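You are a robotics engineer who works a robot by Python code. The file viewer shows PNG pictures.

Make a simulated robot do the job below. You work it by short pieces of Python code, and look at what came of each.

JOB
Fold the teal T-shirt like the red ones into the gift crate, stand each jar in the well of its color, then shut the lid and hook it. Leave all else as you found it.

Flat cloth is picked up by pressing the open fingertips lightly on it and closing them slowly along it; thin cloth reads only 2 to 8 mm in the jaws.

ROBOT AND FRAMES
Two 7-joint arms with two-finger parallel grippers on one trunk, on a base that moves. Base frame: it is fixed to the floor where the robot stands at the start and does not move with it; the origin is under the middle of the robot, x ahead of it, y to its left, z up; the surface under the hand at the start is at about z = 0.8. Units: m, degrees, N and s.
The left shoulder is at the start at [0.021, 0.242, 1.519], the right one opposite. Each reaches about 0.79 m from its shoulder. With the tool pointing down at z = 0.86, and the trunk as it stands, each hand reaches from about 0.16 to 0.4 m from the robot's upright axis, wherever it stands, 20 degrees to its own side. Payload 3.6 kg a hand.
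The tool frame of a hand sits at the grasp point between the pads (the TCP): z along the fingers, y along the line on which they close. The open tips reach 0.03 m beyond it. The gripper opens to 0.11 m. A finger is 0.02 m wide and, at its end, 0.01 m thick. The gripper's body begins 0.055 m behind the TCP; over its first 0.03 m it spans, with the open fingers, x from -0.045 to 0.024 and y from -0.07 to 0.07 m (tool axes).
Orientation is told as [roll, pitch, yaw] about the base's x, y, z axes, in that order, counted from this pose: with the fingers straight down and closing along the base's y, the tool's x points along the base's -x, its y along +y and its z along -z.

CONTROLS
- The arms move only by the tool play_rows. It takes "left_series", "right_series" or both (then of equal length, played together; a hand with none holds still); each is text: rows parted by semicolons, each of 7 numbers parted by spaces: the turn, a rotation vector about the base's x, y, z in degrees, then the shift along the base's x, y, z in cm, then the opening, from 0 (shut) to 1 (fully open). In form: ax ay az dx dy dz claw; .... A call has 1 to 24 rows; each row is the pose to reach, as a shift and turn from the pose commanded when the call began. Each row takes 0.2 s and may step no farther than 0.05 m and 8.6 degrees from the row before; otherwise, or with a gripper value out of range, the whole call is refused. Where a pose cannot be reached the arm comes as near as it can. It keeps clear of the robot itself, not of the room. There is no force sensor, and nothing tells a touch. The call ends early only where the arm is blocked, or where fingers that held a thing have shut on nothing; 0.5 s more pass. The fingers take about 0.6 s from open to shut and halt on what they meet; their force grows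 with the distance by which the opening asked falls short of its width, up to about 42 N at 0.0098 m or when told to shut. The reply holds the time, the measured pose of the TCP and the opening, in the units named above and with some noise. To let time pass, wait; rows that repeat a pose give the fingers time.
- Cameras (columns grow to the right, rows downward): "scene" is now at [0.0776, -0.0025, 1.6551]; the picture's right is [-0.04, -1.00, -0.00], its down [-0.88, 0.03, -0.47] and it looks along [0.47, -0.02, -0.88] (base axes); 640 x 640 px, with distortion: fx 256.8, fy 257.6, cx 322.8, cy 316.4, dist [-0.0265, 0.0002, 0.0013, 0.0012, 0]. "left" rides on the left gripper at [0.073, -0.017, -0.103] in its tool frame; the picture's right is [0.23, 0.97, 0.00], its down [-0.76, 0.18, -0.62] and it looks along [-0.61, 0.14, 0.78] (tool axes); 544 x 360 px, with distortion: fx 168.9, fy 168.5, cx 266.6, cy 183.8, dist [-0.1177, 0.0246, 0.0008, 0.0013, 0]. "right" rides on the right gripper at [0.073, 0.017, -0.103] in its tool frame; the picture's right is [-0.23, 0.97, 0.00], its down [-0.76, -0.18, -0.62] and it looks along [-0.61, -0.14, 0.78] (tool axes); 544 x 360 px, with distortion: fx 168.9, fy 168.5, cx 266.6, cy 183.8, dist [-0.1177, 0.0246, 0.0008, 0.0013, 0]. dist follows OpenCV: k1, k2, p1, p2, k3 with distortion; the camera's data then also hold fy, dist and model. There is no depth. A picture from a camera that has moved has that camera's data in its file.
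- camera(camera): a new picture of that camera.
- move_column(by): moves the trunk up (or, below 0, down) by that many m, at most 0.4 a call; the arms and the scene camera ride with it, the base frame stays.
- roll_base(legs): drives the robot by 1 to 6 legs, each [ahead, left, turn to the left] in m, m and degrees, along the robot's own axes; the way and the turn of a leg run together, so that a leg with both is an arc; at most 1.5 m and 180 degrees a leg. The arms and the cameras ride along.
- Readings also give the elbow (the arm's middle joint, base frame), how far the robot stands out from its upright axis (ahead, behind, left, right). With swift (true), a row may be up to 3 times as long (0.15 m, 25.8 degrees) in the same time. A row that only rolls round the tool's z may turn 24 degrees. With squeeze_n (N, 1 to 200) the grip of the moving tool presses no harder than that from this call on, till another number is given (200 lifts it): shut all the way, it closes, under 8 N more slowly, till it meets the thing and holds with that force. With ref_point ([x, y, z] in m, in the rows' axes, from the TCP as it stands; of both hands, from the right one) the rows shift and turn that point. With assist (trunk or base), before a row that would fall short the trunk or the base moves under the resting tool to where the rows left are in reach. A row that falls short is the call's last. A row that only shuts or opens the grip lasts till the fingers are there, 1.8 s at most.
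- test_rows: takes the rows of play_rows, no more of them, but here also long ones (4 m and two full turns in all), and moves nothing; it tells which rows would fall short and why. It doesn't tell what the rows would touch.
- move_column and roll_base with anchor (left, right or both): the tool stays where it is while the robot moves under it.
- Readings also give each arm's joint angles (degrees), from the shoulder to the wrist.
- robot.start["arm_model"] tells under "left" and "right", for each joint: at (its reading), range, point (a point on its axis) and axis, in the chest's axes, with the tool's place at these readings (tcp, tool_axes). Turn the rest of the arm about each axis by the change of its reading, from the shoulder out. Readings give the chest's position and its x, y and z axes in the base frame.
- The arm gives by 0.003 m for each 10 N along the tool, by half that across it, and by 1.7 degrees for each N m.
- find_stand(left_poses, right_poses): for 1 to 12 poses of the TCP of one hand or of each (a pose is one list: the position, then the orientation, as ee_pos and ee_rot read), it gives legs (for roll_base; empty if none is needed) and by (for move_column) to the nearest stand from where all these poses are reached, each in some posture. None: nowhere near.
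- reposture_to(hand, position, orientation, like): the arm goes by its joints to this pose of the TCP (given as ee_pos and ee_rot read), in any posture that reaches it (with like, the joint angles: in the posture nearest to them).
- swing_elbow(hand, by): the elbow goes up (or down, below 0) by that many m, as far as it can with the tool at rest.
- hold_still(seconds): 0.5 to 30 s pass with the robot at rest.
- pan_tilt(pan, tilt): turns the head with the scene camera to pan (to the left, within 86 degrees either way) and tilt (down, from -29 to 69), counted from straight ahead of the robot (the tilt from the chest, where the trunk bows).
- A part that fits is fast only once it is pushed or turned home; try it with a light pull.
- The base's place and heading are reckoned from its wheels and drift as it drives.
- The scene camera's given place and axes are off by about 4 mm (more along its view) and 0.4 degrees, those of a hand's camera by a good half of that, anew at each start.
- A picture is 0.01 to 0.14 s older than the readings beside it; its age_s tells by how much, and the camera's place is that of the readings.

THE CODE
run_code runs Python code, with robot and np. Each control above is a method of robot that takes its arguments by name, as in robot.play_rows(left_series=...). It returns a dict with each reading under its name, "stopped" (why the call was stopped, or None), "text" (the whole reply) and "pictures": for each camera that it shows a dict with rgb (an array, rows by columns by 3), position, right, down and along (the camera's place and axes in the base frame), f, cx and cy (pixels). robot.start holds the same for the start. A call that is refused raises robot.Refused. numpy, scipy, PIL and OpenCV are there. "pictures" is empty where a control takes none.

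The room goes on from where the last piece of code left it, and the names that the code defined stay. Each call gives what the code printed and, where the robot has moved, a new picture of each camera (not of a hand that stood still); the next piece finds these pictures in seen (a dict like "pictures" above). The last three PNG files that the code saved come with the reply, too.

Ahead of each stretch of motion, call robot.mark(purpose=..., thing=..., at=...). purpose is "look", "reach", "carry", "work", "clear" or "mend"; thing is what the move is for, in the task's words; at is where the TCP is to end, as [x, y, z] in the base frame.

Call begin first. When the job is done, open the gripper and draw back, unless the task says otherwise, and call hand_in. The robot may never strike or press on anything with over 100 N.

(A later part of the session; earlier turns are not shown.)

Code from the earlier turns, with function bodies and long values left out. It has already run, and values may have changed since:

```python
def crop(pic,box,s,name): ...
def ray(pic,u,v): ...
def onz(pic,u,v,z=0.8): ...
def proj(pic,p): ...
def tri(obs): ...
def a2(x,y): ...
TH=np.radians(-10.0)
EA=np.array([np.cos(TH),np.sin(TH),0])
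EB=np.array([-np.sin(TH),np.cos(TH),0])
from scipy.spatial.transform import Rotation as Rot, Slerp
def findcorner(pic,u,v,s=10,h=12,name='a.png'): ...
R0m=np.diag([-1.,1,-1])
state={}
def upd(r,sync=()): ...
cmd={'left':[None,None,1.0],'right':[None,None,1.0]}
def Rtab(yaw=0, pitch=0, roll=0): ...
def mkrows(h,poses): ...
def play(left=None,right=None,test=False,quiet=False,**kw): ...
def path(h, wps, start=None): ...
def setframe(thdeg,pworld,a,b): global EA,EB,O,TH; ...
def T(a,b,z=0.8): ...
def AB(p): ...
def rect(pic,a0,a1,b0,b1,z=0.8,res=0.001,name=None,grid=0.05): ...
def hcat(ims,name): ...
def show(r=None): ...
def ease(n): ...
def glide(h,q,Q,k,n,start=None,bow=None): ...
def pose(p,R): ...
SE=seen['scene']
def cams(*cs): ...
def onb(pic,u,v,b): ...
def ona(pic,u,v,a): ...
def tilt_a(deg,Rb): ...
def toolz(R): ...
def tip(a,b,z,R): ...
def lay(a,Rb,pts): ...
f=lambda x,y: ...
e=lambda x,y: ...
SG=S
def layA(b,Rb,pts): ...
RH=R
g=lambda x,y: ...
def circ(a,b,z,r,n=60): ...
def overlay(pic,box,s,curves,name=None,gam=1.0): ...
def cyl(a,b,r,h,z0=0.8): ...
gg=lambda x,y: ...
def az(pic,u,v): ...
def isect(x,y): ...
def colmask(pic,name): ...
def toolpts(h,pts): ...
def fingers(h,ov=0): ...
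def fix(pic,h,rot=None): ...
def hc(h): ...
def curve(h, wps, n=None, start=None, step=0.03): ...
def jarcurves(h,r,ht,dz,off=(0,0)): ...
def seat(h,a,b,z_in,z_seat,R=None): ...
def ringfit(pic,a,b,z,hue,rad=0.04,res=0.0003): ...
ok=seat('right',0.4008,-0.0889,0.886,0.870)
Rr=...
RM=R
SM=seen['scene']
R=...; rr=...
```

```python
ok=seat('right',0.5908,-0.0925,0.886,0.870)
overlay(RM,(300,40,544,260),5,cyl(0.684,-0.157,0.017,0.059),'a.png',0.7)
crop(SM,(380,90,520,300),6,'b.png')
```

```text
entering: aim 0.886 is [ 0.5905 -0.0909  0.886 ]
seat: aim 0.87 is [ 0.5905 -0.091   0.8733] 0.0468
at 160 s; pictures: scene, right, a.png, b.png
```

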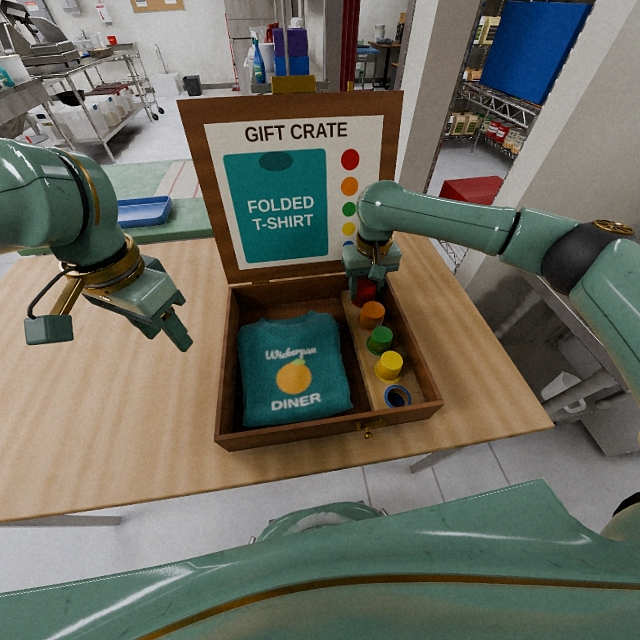

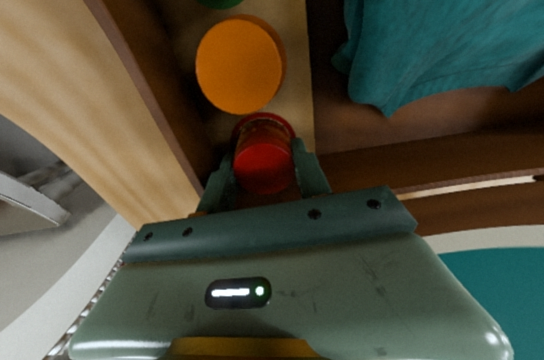

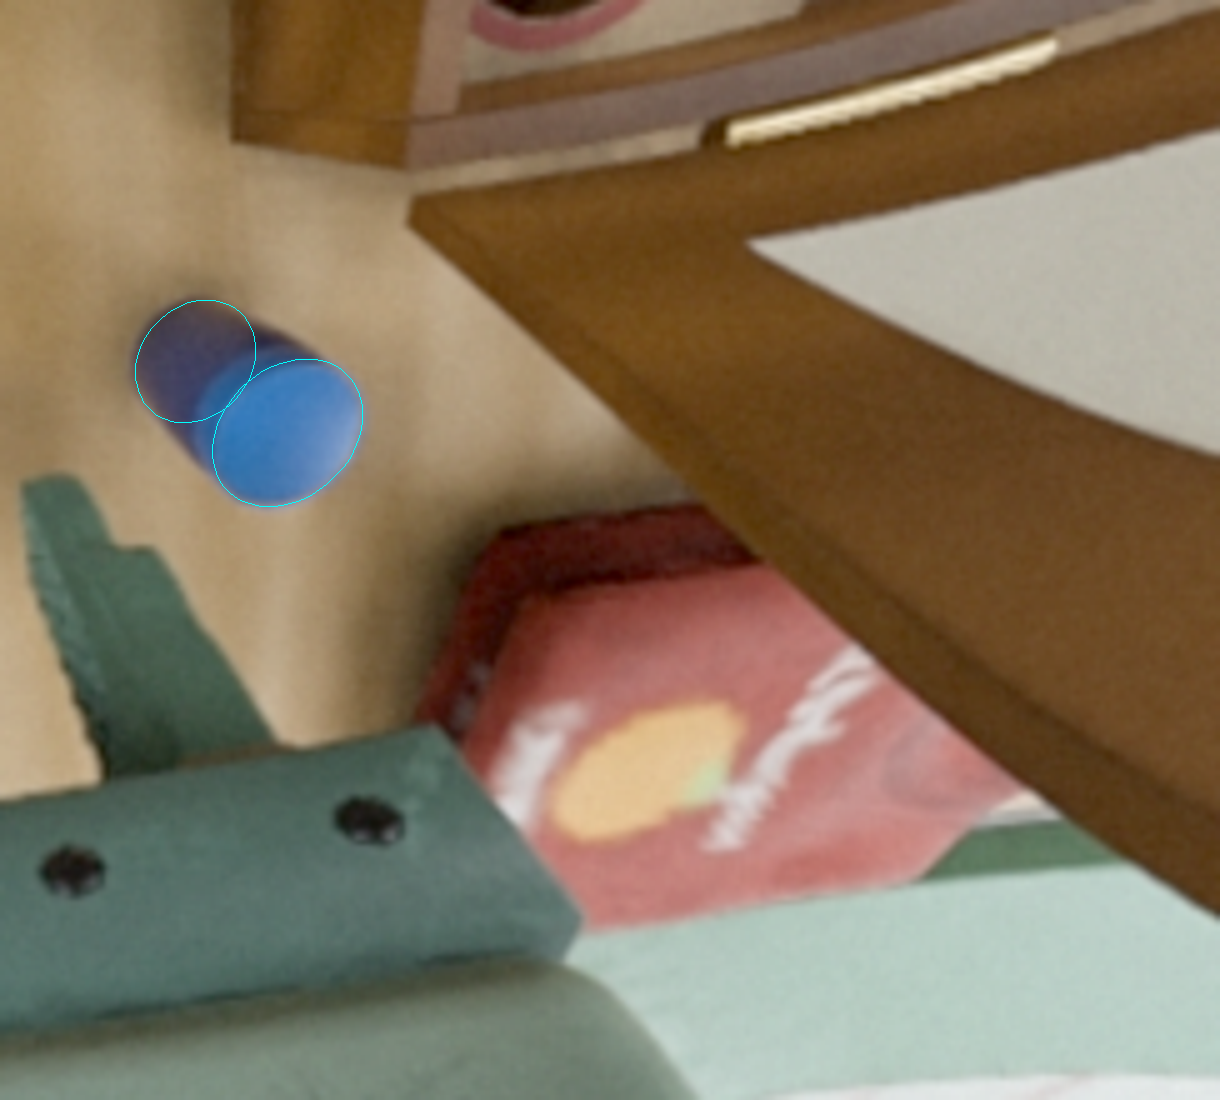

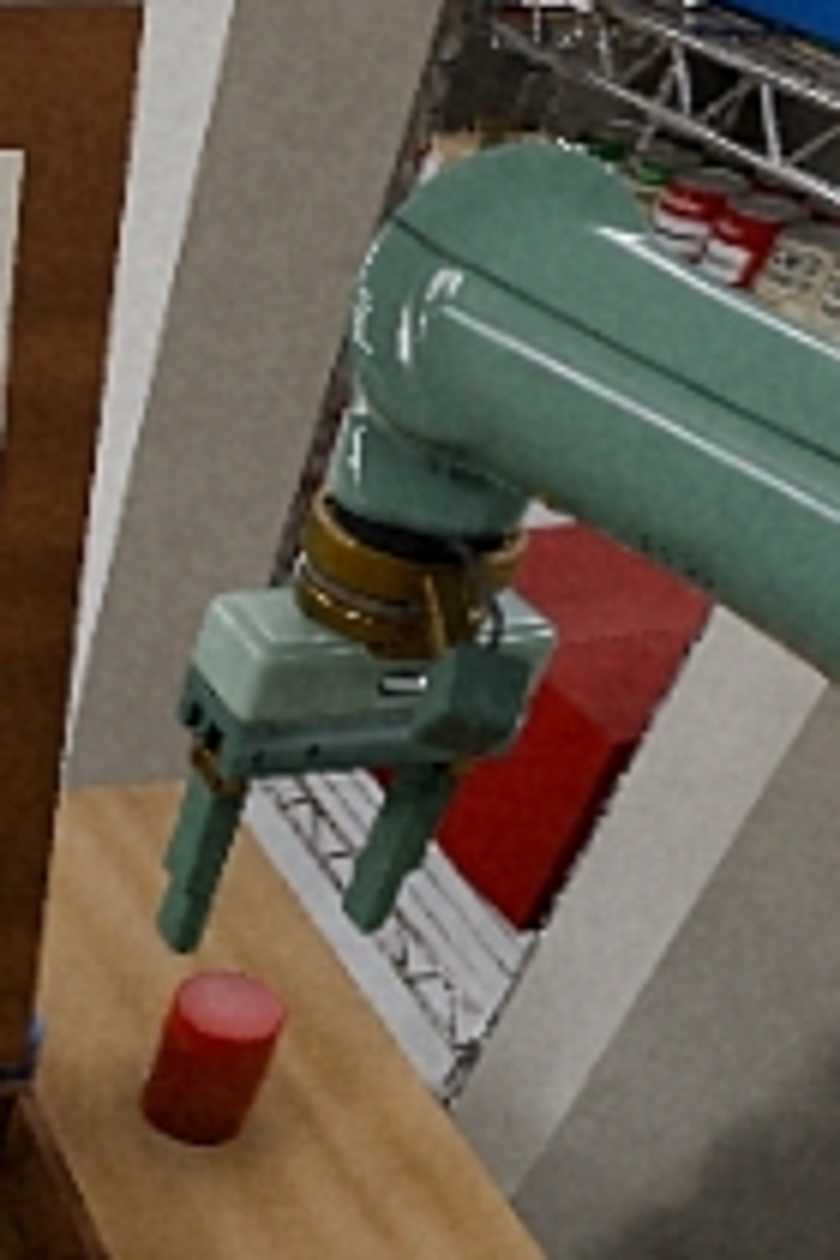

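```python
def boxpts(x,y,z,s=0.004):
    g=[np.linspace(a,b,max(2,int((b-a)/s)+1)) for a,b in(x,y,z)]
    P_=np.stack(np.meshgrid(*g,indexing='ij'),-1).reshape(-1,3)
    m=np.zeros(len(P_),bool)
    for i,(a,b) in enumerate((x,y,z)): m|=(P_[:,i]==a)|(P_[:,i]==b)
    return P_[m]
def grippts(w,h='right'):
    o={}
    o['finger']=np.vstack([boxpts((-.01,.01),tuple(sorted((s*w/2,s*(w/2+t)))),zz) for s in(1,-1) for t,zz in((0.01,(0.012,0.03)),(0.016,(-0.055,0.012)))])
    o['body']=boxpts((-.026,.026),(-.07,.07),(-.108,-.055))
    o['block']=boxpts((-.046,-.024),(-.035,.035),(-.115,-.055))
    t=np.linspace(0,2*np.pi,40)
    o['ring']=np.array([[.043*np.cos(x),.043*np.sin(x),z] for x in t for z in np.arange(-.16,-.10,.005)])
    v=np.random.RandomState(0).randn(1500,3);o['wrist']=v/np.linalg.norm(v,axis=1)[:,None]*0.068+[0,0,-0.19]
    o['cam']=v/np.linalg.norm(v,axis=1)[:,None]*0.022+[0.078,0.017 if h=='right' else -0.017,-0.108]
    return o
def dbox(P_,lo,hi): 
    q=np.maximum(np.array(lo)-P_,P_-np.array(hi));return np.linalg.norm(np.maximum(q,0),axis=1)+np.minimum(q.max(1),0)
def toAB(P_): P_=P_-O;return np.stack([P_@EA,P_@EB,P_[:,2]],1)
def lidd(Q,ang=105):
    c,s=-np.cos(np.radians(ang)),np.sin(np.radians(ang));d=Q-[0.638,0,0.882]
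    U=np.stack([d[:,0]*c+d[:,2]*s,d[:,1],d[:,0]*s-d[:,2]*c],1)
    return dbox(U,(0,-0.148,0),(0.325,0.228,0.009))
def walls(Q):
    return np.min([dbox(Q,(0.306,-0.147,0.8),(0.3145,0.228,0.879)),dbox(Q,(0.626,-0.147,0.8),(0.635,0.228,0.879)),dbox(Q,(0.306,-0.147,0.8),(0.635,-0.137,0.879)),dbox(Q,(0.31,-0.14,0.8),(0.63,-0.04,0.829))],0)
def clear(p,R,w,fns,h='right'):
    M=R.as_matrix()@R0m;out={}
    for k,v in grippts(w,h).items():
        Q=toAB(p+v@M.T);out[k]=round(float(min(f(Q).min() for f in fns))*1000)
    return out
def lean(yaw,th): return Rot.from_euler('z',TH+np.radians(yaw))*Rot.from_euler('y',-th,degrees=True)
for th in(28,32,36):
    for yaw in(60,70,80,90):
        R_=lean(yaw,th);p=T(0.684,-0.157,0.849)-0.015*toolz(R_)
        print(th,yaw,clear(p,R_,0.05,[lidd,walls]),AB(p-0.19*toolz(R_)))
    R_=lean(0,th);p=T(0.3445,-0.087,0.857)-0.015*toolz(R_);print('  place',clear(p,R_,0.044,[walls]),AB(p-0.19*toolz(R_)))
```

```text
28 60 {'finger': -4, 'body': 1, 'block': -4, 'ring': 19, 'wrist': 33, 'cam': 96} [ 0.6359 -0.2403  1.03  ]
28 70 {'finger': 1, 'body': 7, 'block': -4, 'ring': 23, 'wrist': 35, 'cam': 102} [ 0.6511 -0.2474  1.03  ]
28 80 {'finger': 7, 'body': 13, 'block': -3, 'ring': 26, 'wrist': 36, 'cam': 109} [ 0.6673 -0.2518  1.03  ]
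28 90 {'finger': 8, 'body': 19, 'block': 1, 'ring': 29, 'wrist': 37, 'cam': 114} [ 0.684  -0.2532  1.03  ]
  place {'finger': 6, 'body': 33, 'block': 53, 'ring': 83, 'wrist': 101, 'cam': 79} [ 0.2483 -0.087   1.038 ]
32 60 {'finger': -2, 'body': 5, 'block': -4, 'ring': 28, 'wrist': 45, 'cam': 98} [ 0.6297 -0.2511  1.0228]
32 70 {'finger': 3, 'body': 11, 'block': -3, 'ring': 32, 'wrist': 47, 'cam': 107} [ 0.6468 -0.2591  1.0228]
32 80 {'finger': 8, 'body': 18, 'block': 2, 'ring': 35, 'wrist': 48, 'cam': 113} [ 0.6651 -0.264   1.0228]
32 90 {'finger': 9, 'body': 24, 'block': 7, 'ring': 37, 'wrist': 50, 'cam': 119} [ 0.684  -0.2656  1.0228]
  place {'finger': 4, 'body': 31, 'block': 52, 'ring': 81, 'wrist': 99, 'cam': 79} [ 0.2359 -0.087   1.0308]
36 60 {'finger': 0, 'body': 10, 'block': -3, 'ring': 36, 'wrist': 55, 'cam': 99} [ 0.6238 -0.2614  1.0148]
36 70 {'finger': 4, 'body': 16, 'block': 2, 'ring': 40, 'wrist': 58, 'cam': 110} [ 0.6428 -0.2702  1.0148]
36 80 {'finger': 9, 'body': 23, 'block': 7, 'ring': 43, 'wrist': 60, 'cam': 117} [ 0.6631 -0.2757  1.0148]
36 90 {'finger': 9, 'body': 29, 'block': 13, 'ring': 46, 'wrist': 62, 'cam': 123} [ 0.684  -0.2775  1.0148]
  place {'finger': 2, 'body': 30, 'block': 49, 'ring': 80, 'wrist': 98, 'cam': 80} [ 0.224  -0.087   1.0228]
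at 160 s; pictures: none, as the robot has not moved
```

```python
TB=35
Rg=lean(88,TB);pg=T(0.684,-0.157,0.849)-0.015*toolz(Rg)
Rp=lean(0,TB);pp=T(0.3445,-0.087,0.857)-0.015*toolz(Rp)
print(clear(pg,Rg,0.05,[lidd,walls]))
print(robot.find_stand(right_poses=[pose(pg,Rg),pose(pg+T(0,-0.07,0.04)-T(0,0,0),Rg)])['text'])
print(robot.find_stand(right_poses=[pose(pp,Rp),pose(pp+[0,0,0.09],Rp)])['text'])
Rr=cmd['right'][1]
rr=[(T(0.5908,-0.0925,0.873),Rr,0.0),(T(0.5908,-0.0925,0.873),Rr,0.51)]
rr+=path('right',[(T(0.59,-0.0925,0.94),None,None,1),(T(0.58,-0.22,0.95),lean(40,10),None,1),(pg+T(0,-0.06,0.035)-T(0,0,0),Rg,None,1),(pg,None,None,1)],start=rr[-1])
t=play(right=rr,test=True)
hcat([overlay(SM,(345,410,395,450),12,[],gam=0.6),overlay(RH,(325,30,400,160),6,[],gam=0.7)],'a.png')
hcat([overlay(SG,(255,65,370,105),8,[],gam=0.7),overlay(SE,(185,40,225,85),10,[],gam=0.7)],'b.png')
```

```text
{'finger': 9, 'body': 27, 'block': 10, 'ring': 43, 'wrist': 59, 'cam': 121}
legs: [[0.075, -0.075, 0.0], [0.0, 0.0, 15.0]]
by: 0.0
legs: []
by: 0.2
every row is in reach
at 160 s; pictures: scene, a.png, b.png
```

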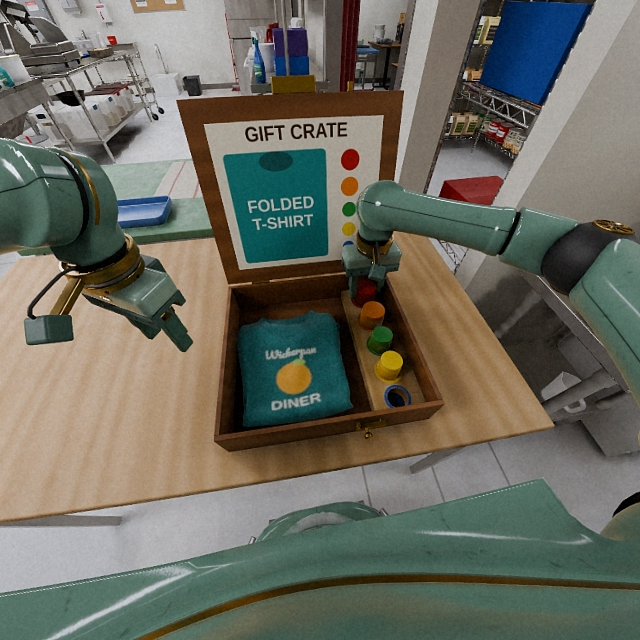

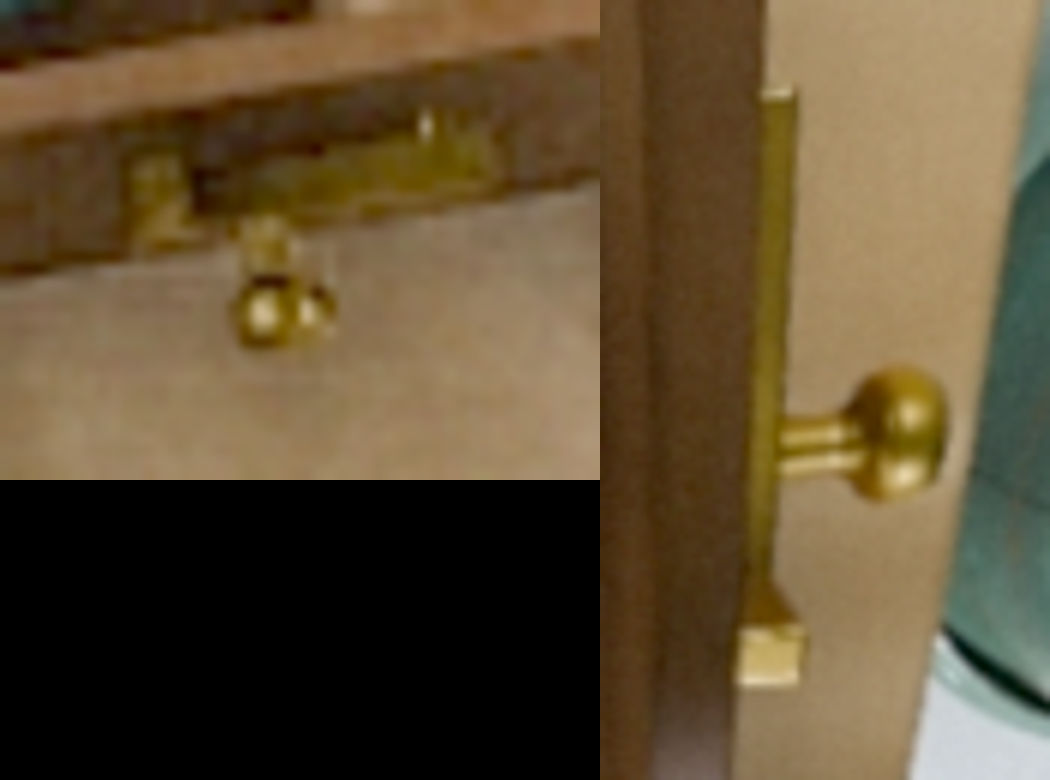

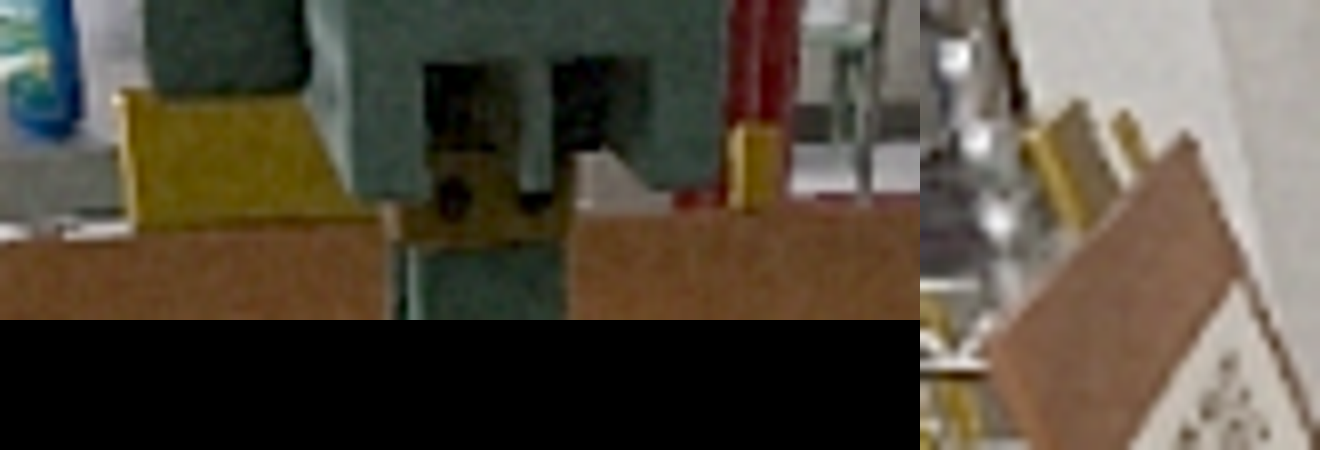

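```python
robot.mark(purpose="reach",thing="blue jar",at=list(pg))
rr=[(T(0.5908,-0.0925,0.873),Rr,0.0),(T(0.5908,-0.0925,0.873),Rr,0.51)]
pre=AB(pg)+[0,-0.055,0.035]
rr+=curve('right',[(0.59,-0.0925,0.92),(0.578,-0.115,0.948,lean(8,2)),(0.585,-0.19,0.952,lean(35,12),0.48),(0.64,-0.235,0.925,lean(68,26),0.47),(*pre,Rg,0.47)],n=22,start=rr[-1])
print([min(clear(p,R_,g_*0.11 if g_>0 else 0.047,[lidd,walls]).values()) for p,R_,g_ in rr])
t=play(right=rr,test=True)
if 'every row' in t['text']:
    play(right=rr)
    R=hc('right')
    overlay(R,(150,30,400,230),5,cyl(0.684,-0.157,0.017,0.059)+fingers('right'),'a.png',0.7)
```

```text
[5, 0, 1, 7, 14, 30, 39, 42, 44, 42, 42, 44, 48, 51, 54, 57, 59, 59, 57, 54, 51, 49, 48, 46]
every row is in reach
left abz [0.4399 0.2705 0.9997] rot [  0.1   0.  -30. ] w 0.051 elbow [0.3438 0.5432 1.173 ] q [107.3, 46.5, -88.5, 123.1, 134.5, -113.4, 83.7]
right abz [ 0.6823 -0.2199  0.8969] rot [ -0.4 -35.2  88.2] w 0.0528 elbow [ 0.3956 -0.2678  1.0811] q [84.4, 27.4, -54.3, 23.7, 129.6, -110.4, -60.1]
t 165.4 base [0.0264 0.0947] 0.2 chest [0.0929 0.0939 1.1481] chest z axis [0.1806, -0.0394, 0.9828] out [0.71, 0.28, 0.51, 0.48] travel [-0.261, 0.502] stopped None
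at 165 s; pictures: scene, right, a.png
```

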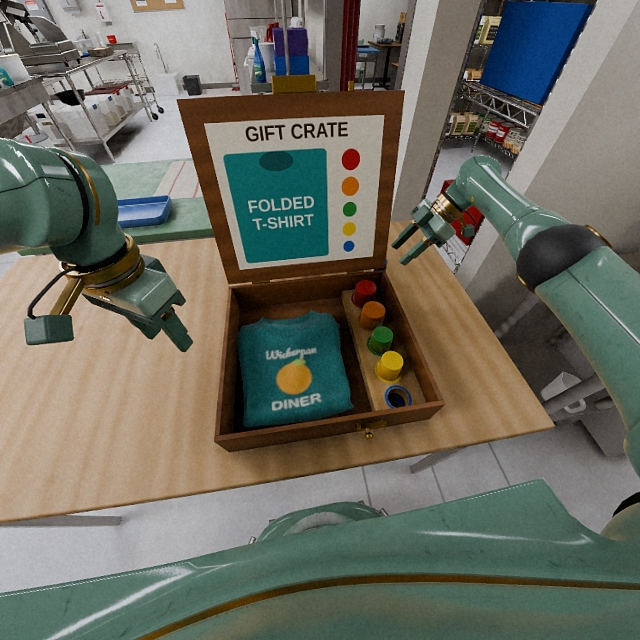

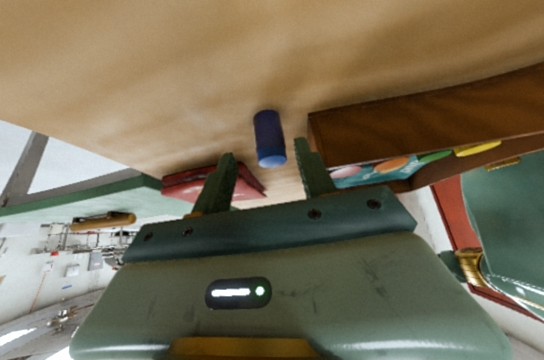

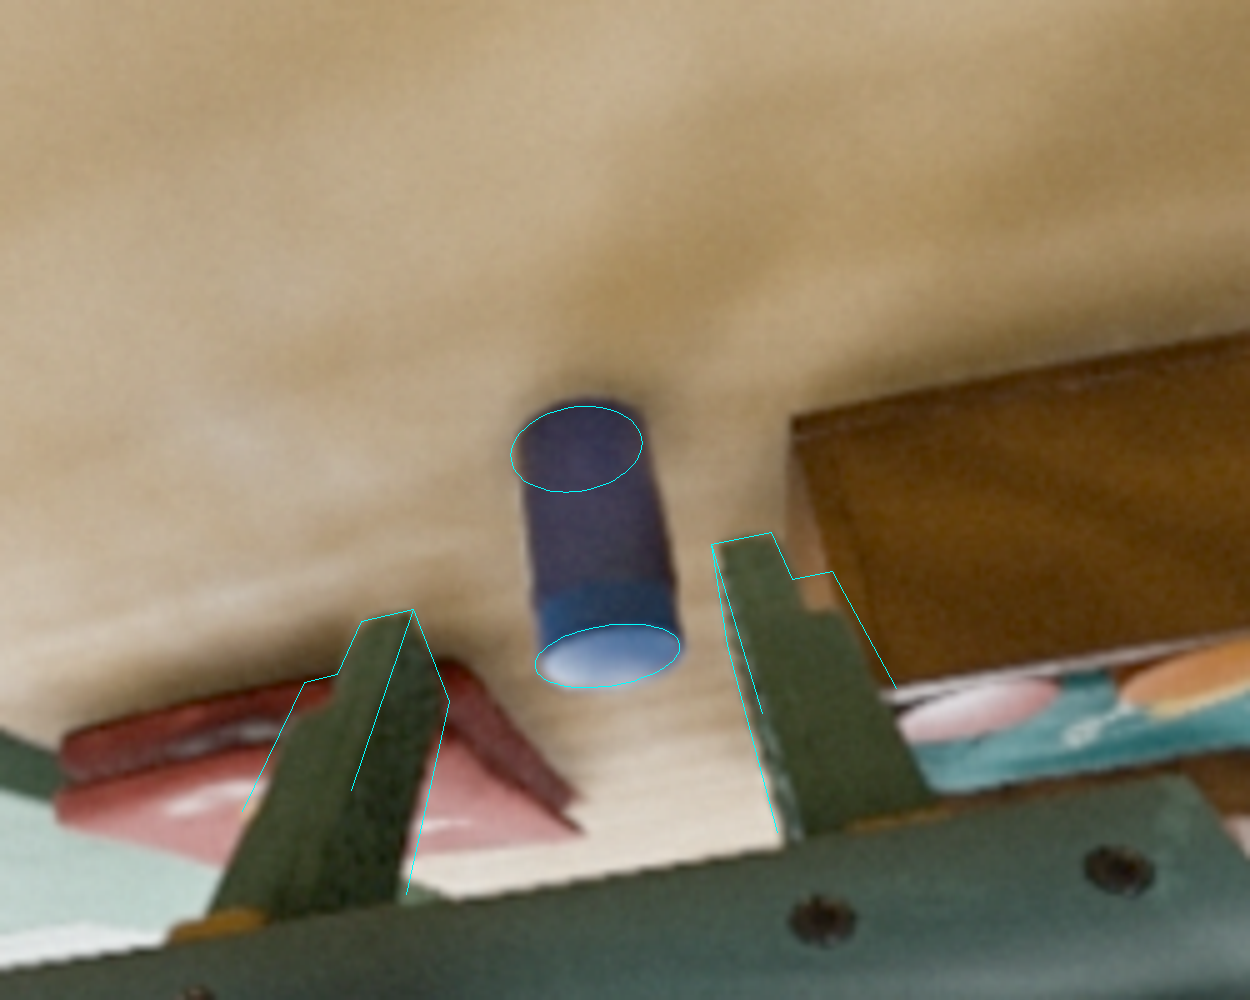

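```python
pg2=pg+EA*0.0005-EB*0.001
rr=glide('right',pg2,Rg,0.46,6);rr.append((rr[-1][0],rr[-1][1],0))
play(right=rr)
R=hc('right');RB1=R
held_p=np.array(state['right_ee_pos']);held_R=Rot.from_euler('xyz',state['right_ee_rot'],degrees=True)
overlay(R,(190,60,350,220),6,cyl(0.684,-0.157,0.017,0.059),'a.png',0.7)
crop(robot.camera(camera='scene')['pictures']['scene'],(360,150,520,300),6,'b.png')
```

```text
left abz [0.4401 0.2708 0.9995] rot [  0.   0. -30.] w 0.051 elbow [0.3438 0.5432 1.173 ] q [107.3, 46.5, -88.5, 123.1, 134.4, -113.4, 83.7]
right abz [ 0.6843 -0.1653  0.862 ] rot [ -0.1 -35.   87.8] w 0.0351 elbow [ 0.3921 -0.2571  1.0529] q [79.1, 25.3, -54.7, 31.6, 125.1, -101.8, -57.5]
t 168.2 base [0.0264 0.0946] 0.2 chest [0.0933 0.0943 1.1481] chest z axis [0.1809, -0.039, 0.9827] out [0.71, 0.28, 0.51, 0.44] travel [-0.261, 0.502] stopped None
at 168 s; pictures: scene, right, a.png, b.png
```

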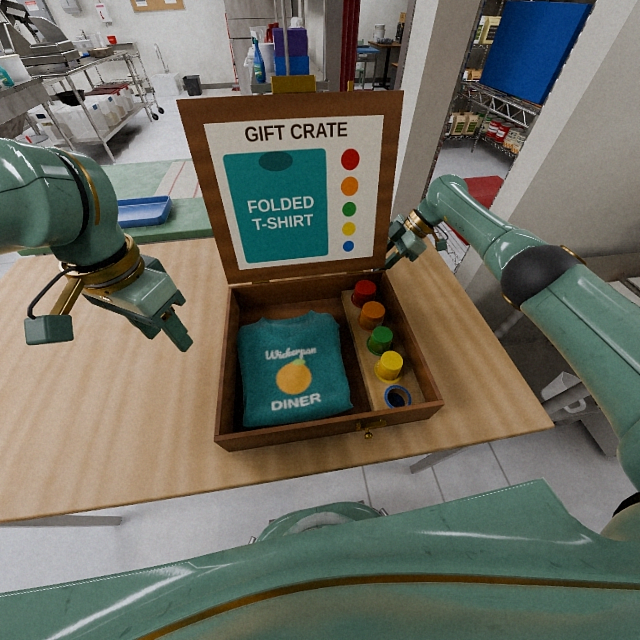

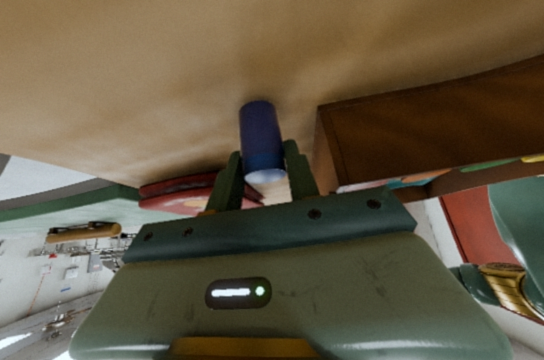

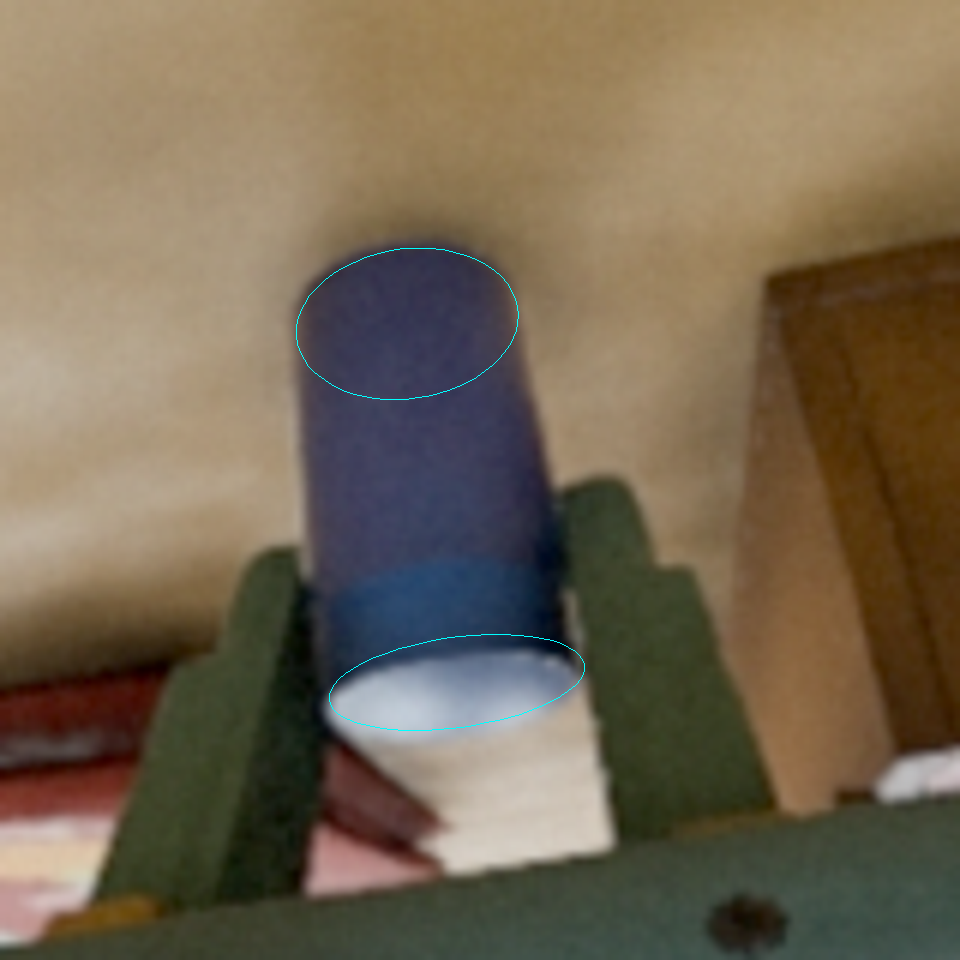

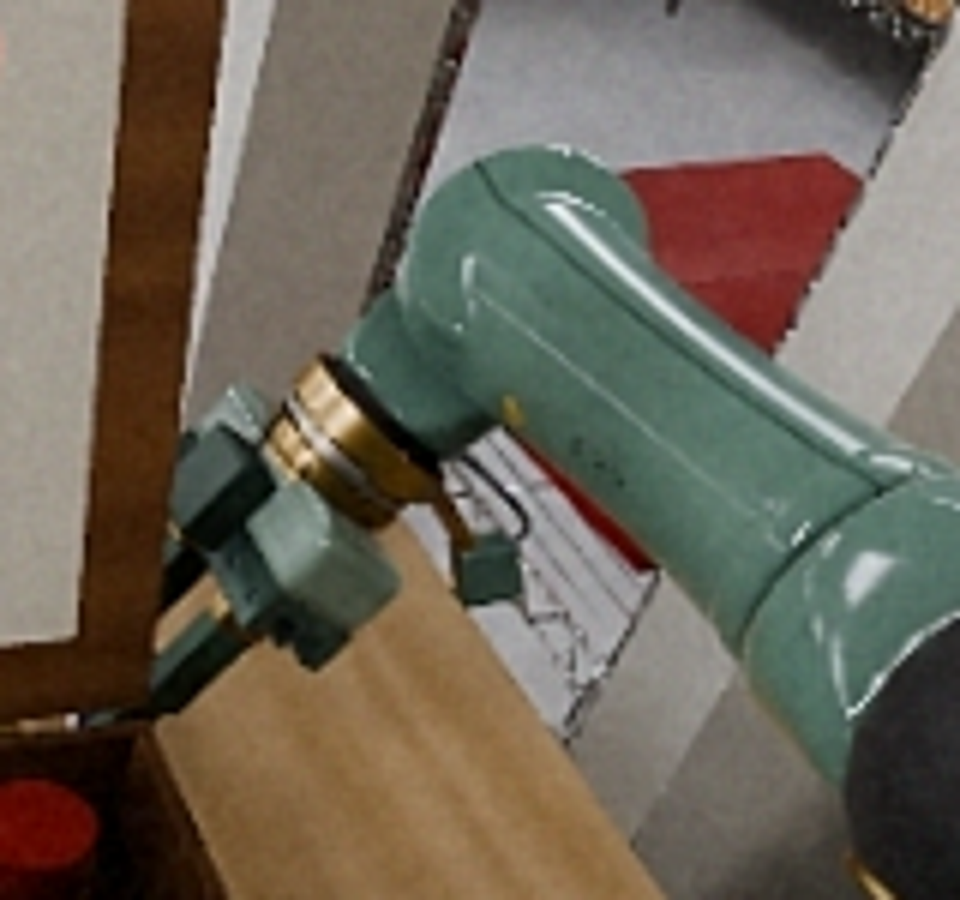

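```python
robot.mark(purpose="carry",thing="blue jar",at=list(pp))
a0=AB(cmd['right'][0])
rr=curve('right',[(0.682,-0.195,0.873,lean(86,TB)),(0.65,-0.228,0.88,lean(68,TB)),(0.59,-0.23,0.882,lean(34,TB)),(0.535,-0.215,0.884,lean(0,TB))],n=19)
print([min(clear(p,R_,0.036,[lidd,walls]).values()) for p,R_,g_ in rr])
t=play(right=rr,test=True)
if 'every row' in t['text']:
    play(right=rr)
    upd(robot.move_column(by=0.13),('left','right'));show()
    if state['right_ee_pos'][2]>0.98:
        upd(robot.roll_base(legs=[[-0.06,0.10,0]]),('left','right'));show()
        R=hc('right');S,=cams('scene')
        hcat([rect(R,0.28,0.5,-0.17,0.0,z=0.827,res=0.0003,grid=0.01),rect(S,0.28,0.5,-0.17,0.0,z=0.827,res=0.0003,grid=0.01)],'a.png')
```

```text
[23, 30, 34, 40, 45, 47, 47, 47, 47, 46, 46, 46, 44, 42, 40, 38, 36, 35, 34]
every row is in reach
left abz [0.44   0.2708 0.9996] rot [  0.1   0.  -30. ] w 0.051 elbow [0.3438 0.5432 1.173 ] q [107.3, 46.5, -88.6, 123.1, 134.4, -113.4, 83.7]
right abz [ 0.5349 -0.2141  0.8851] rot [ -0.1 -35.1   0.1] w 0.0348 elbow [ 0.2288 -0.4255  1.0581] q [57.4, 67.7, -61.1, 123.7, 64.4, -80.9, 81.8]
t 172.4 base [0.0264 0.0946] 0.2 chest [0.093  0.0943 1.1482] chest z axis [0.1807, -0.039, 0.9828] out [0.53, 0.28, 0.51, 0.59] travel [-0.261, 0.502] stopped None
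left abz [0.4411 0.2706 1.1284] rot [ -0.1   0.2 -30. ] w 0.051 elbow [0.3112 0.5289 1.341 ] q [111.1, 42.9, -102.2, 114.1, 132.7, -102.0, 70.7]
right abz [ 0.5351 -0.2141  1.0134] rot [ -0.1 -35.    0.2] w 0.0348 elbow [ 0.2077 -0.4046  1.1552] q [45.7, 59.7, -50.4, 115.2, 66.0, -84.6, 74.2]
t 174.5 base [0.0265 0.0946] 0.2 chest [0.0556 0.0938 1.2775] chest z axis [0.0777, -0.0169, 0.9968] out [0.53, 0.28, 0.5, 0.58] travel [-0.391, 0.372] stopped None
left abz [0.3793 0.3705 1.1296] rot [ -0.1   0.1 -30.1] w 0.051 elbow [0.2501 0.6282 1.342 ] q [111.2, 42.9, -102.1, 114.1, 132.7, -102.1, 70.8]
right abz [ 0.4727 -0.1148  1.015 ] rot [ -0.1 -35.1   0.1] w 0.0348 elbow [ 0.1459 -0.3058  1.156 ] q [45.7, 59.7, -50.4, 115.3, 66.1, -84.7, 74.2]
t 176.3 base [-0.0344  0.1937] 0.4 chest [-0.0065  0.1943  1.2776] chest z axis [0.0767, -0.016, 0.9969] out [0.53, 0.31, 0.5, 0.58] travel [-0.391, 0.372] stopped None
at 176 s; pictures: scene, right, left, a.png
```

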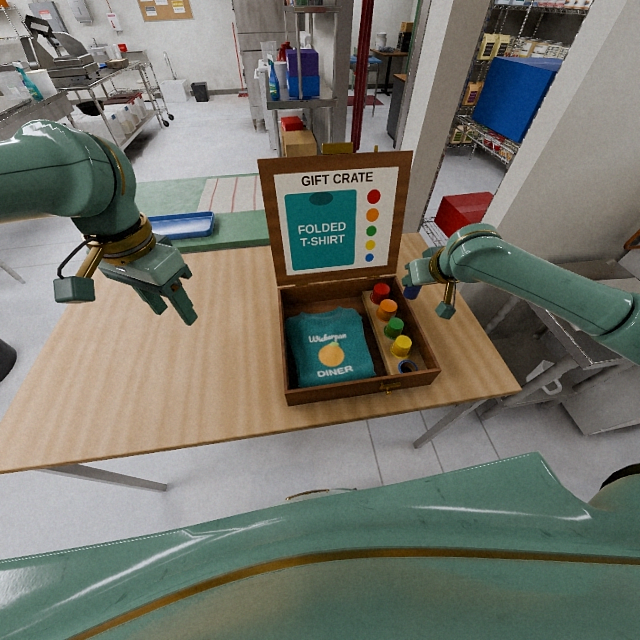

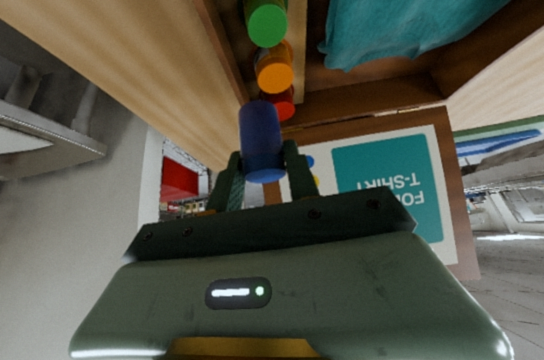

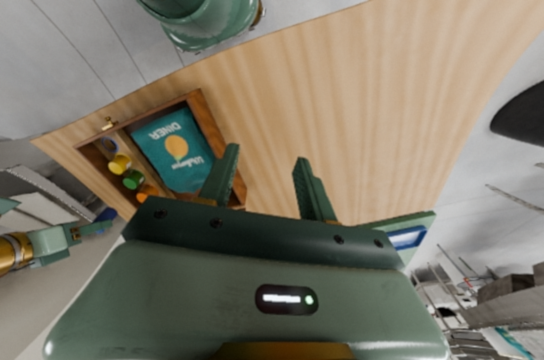

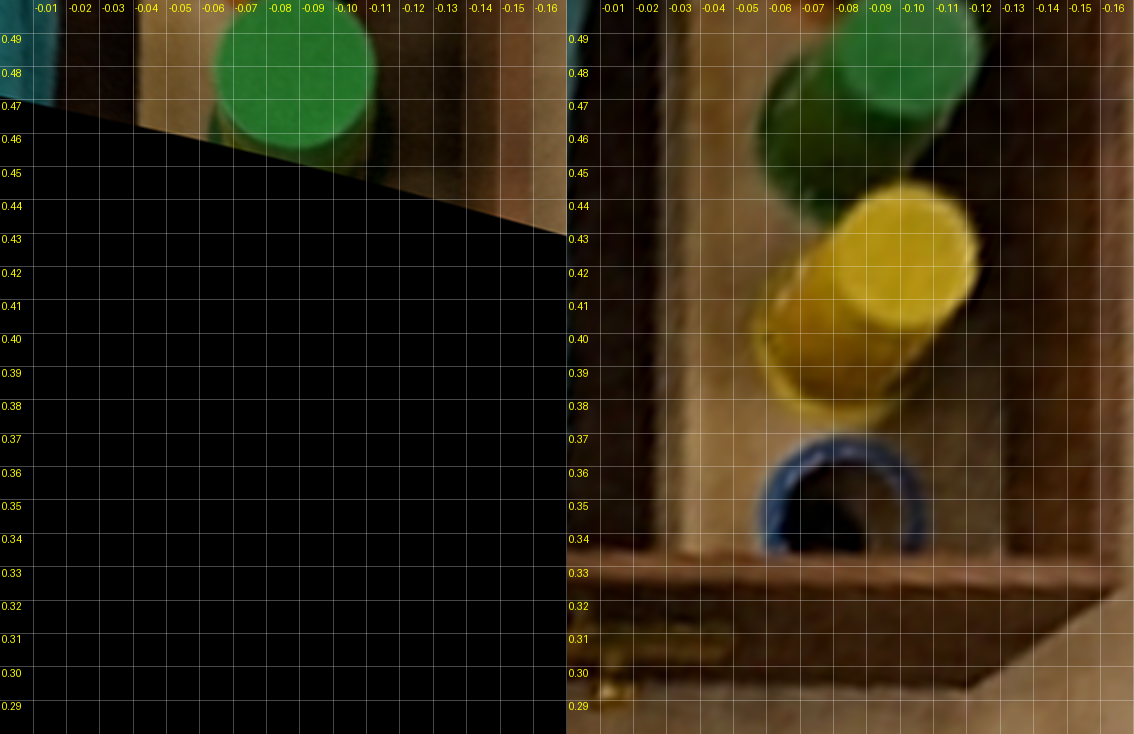

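```python
Rp=lean(0,TB)
rr=curve('right',[(0.40,-0.098,1.005,Rp),(0.348,-0.087,0.978,Rp)],n=7)
rr2=path('right',[(T(0.337,-0.087,0.95),None,None,1),(T(0.337,-0.087,0.87),None,None,1)],start=rr[-1])
t=play(right=rr+rr2,test=True)
if 'every row' in t['text']:
    play(right=rr)
    R=hc('right')
    hcat([rect(R,0.30,0.44,-0.15,-0.02,z=0.827,res=0.0002,grid=0.01),rect(R,0.28,0.44,-0.16,-0.02,z=0.868,res=0.0002,grid=0.01)],'a.png')
    overlay(R,(170,0,370,190),6,[circ(0.3435,-0.087,0.827,0.025),circ(0.3997,-0.0877,0.827,0.0277),circ(0.3997,-0.0877,0.868,0.02)],'b.png',0.7)
```

```text
every row is in reach
left abz [0.3798 0.3698 1.1297] rot [  0.    0.1 -30.1] w 0.051 elbow [0.2501 0.6282 1.342 ] q [111.2, 42.9, -102.1, 114.1, 132.7, -102.1, 70.8]
right abz [ 0.3485 -0.0872  0.9776] rot [ -0.2 -35.    0.2] w 0.0348 elbow [ 0.0871 -0.3311  1.164 ] q [29.7, 69.3, -54.1, 138.3, 50.0, -86.3, 94.0]
t 178.6 base [-0.0344  0.1937] 0.4 chest [-0.006   0.1934  1.2775] chest z axis [0.0769, -0.0168, 0.9969] out [0.47, 0.31, 0.5, 0.59] travel [-0.391, 0.372] stopped None
at 179 s; pictures: scene, right, a.png, b.png
```

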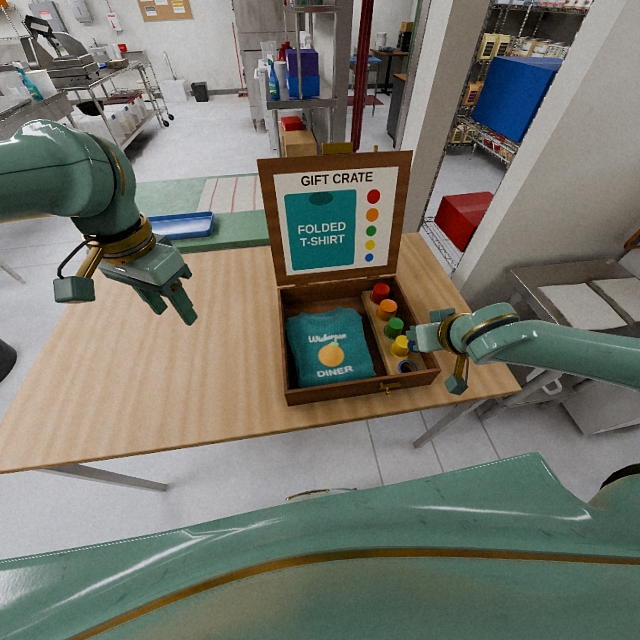

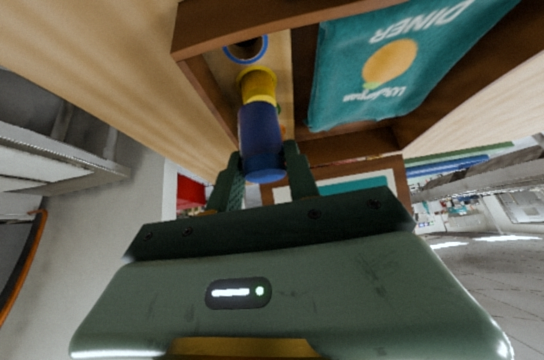

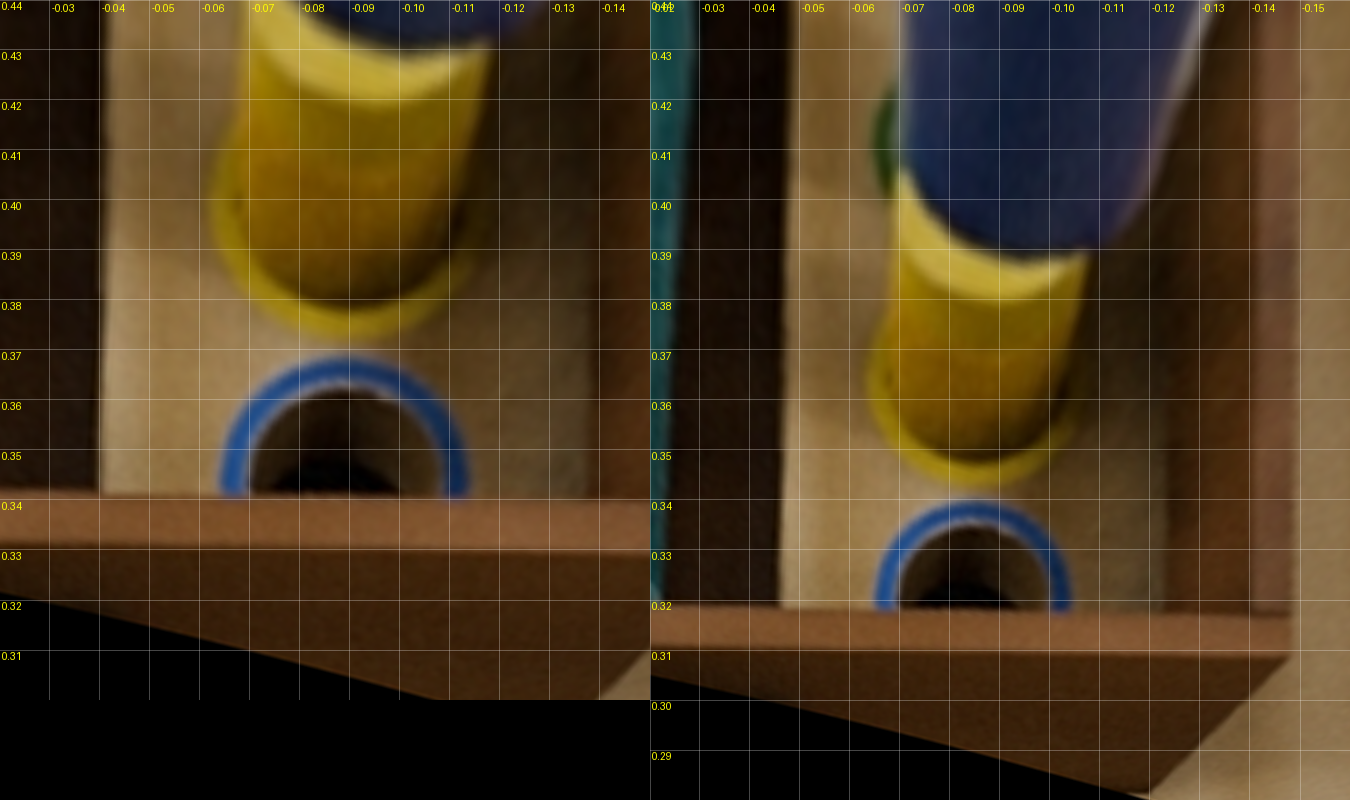

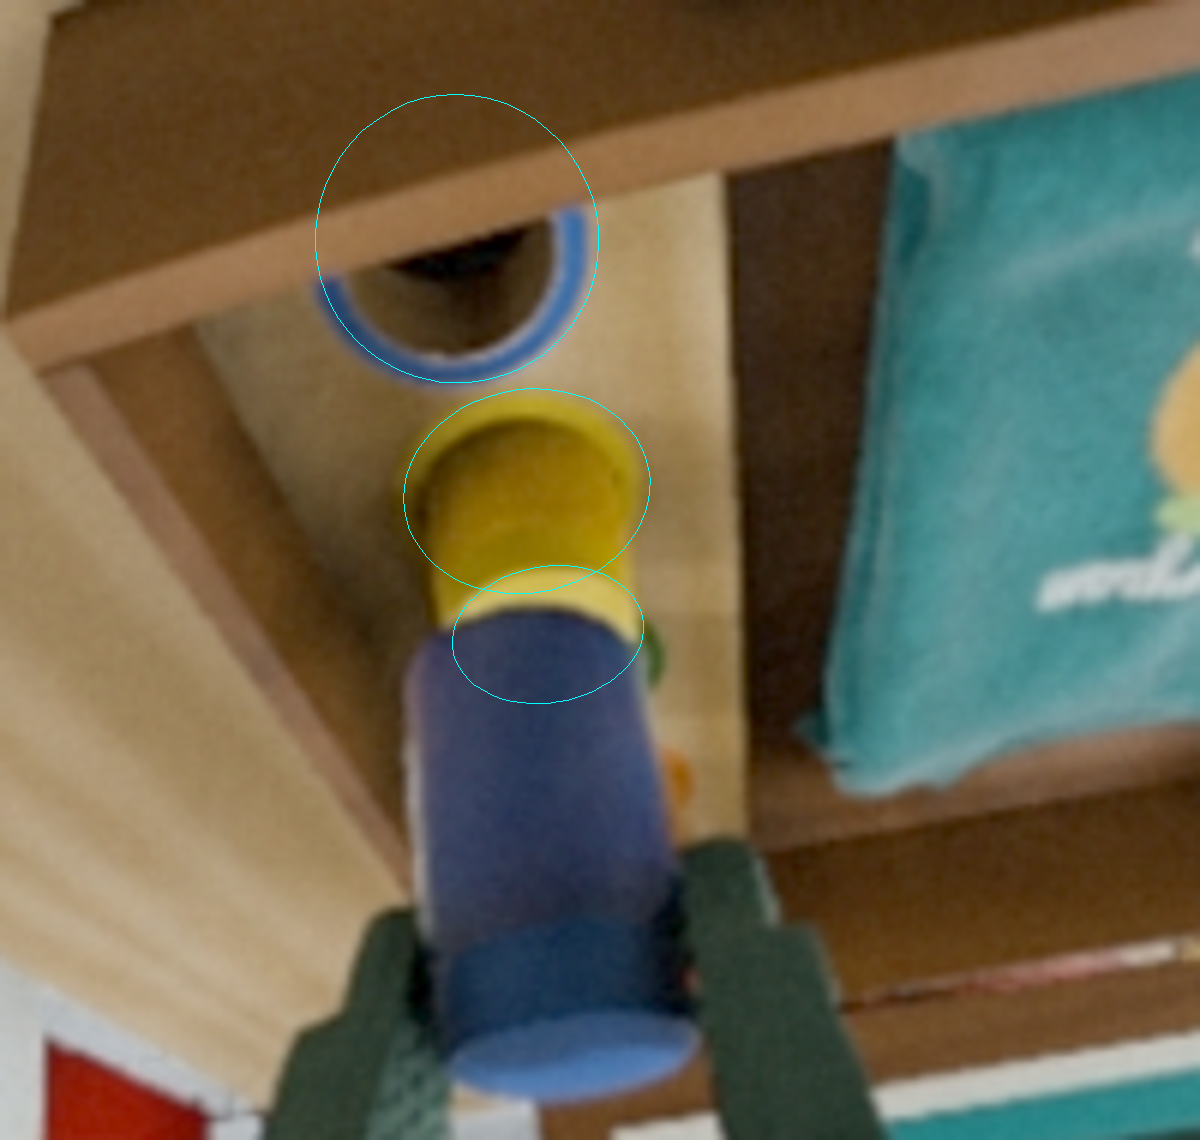

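```python
rr=curve('right',[(0.338,-0.0895,0.95),(0.3355,-0.09,0.925),(0.3355,-0.09,0.902)],n=6)
play(right=rr,quiet=True)
ok=seat('right',0.3355,-0.09,0.885,0.8685)
show()
R=hc('right');overlay(R,(170,40,370,230),6,[],'b.png',0.7)
crop(robot.camera(camera='scene')['pictures']['scene'],(350,280,480,420),7,'a.png')
```

```text
entering: aim 0.885 is [ 0.3358 -0.09    0.8838]
seat: aim 0.8685 is [ 0.3358 -0.0899  0.8699] 0.0348
left abz [0.3792 0.3701 1.13  ] rot [  0.    0.1 -30.1] w 0.051 elbow [0.2501 0.6282 1.342 ] q [111.2, 42.9, -102.1, 114.1, 132.7, -102.1, 70.8]
right abz [ 0.3358 -0.0899  0.8699] rot [ -0.3 -35.1   0.3] w 0.0348 elbow [ 0.07   -0.3143  1.1199] q [18.8, 62.8, -59.5, 124.6, 27.4, -71.2, 92.4]
t 182.4 base [-0.0344  0.1937] 0.4 chest [-0.0068  0.1936  1.2776] chest z axis [0.0764, -0.0165, 0.9969] out [0.47, 0.31, 0.5, 0.58] travel [-0.391, 0.372] stopped None
at 182 s; pictures: scene, right, b.png, a.png
```

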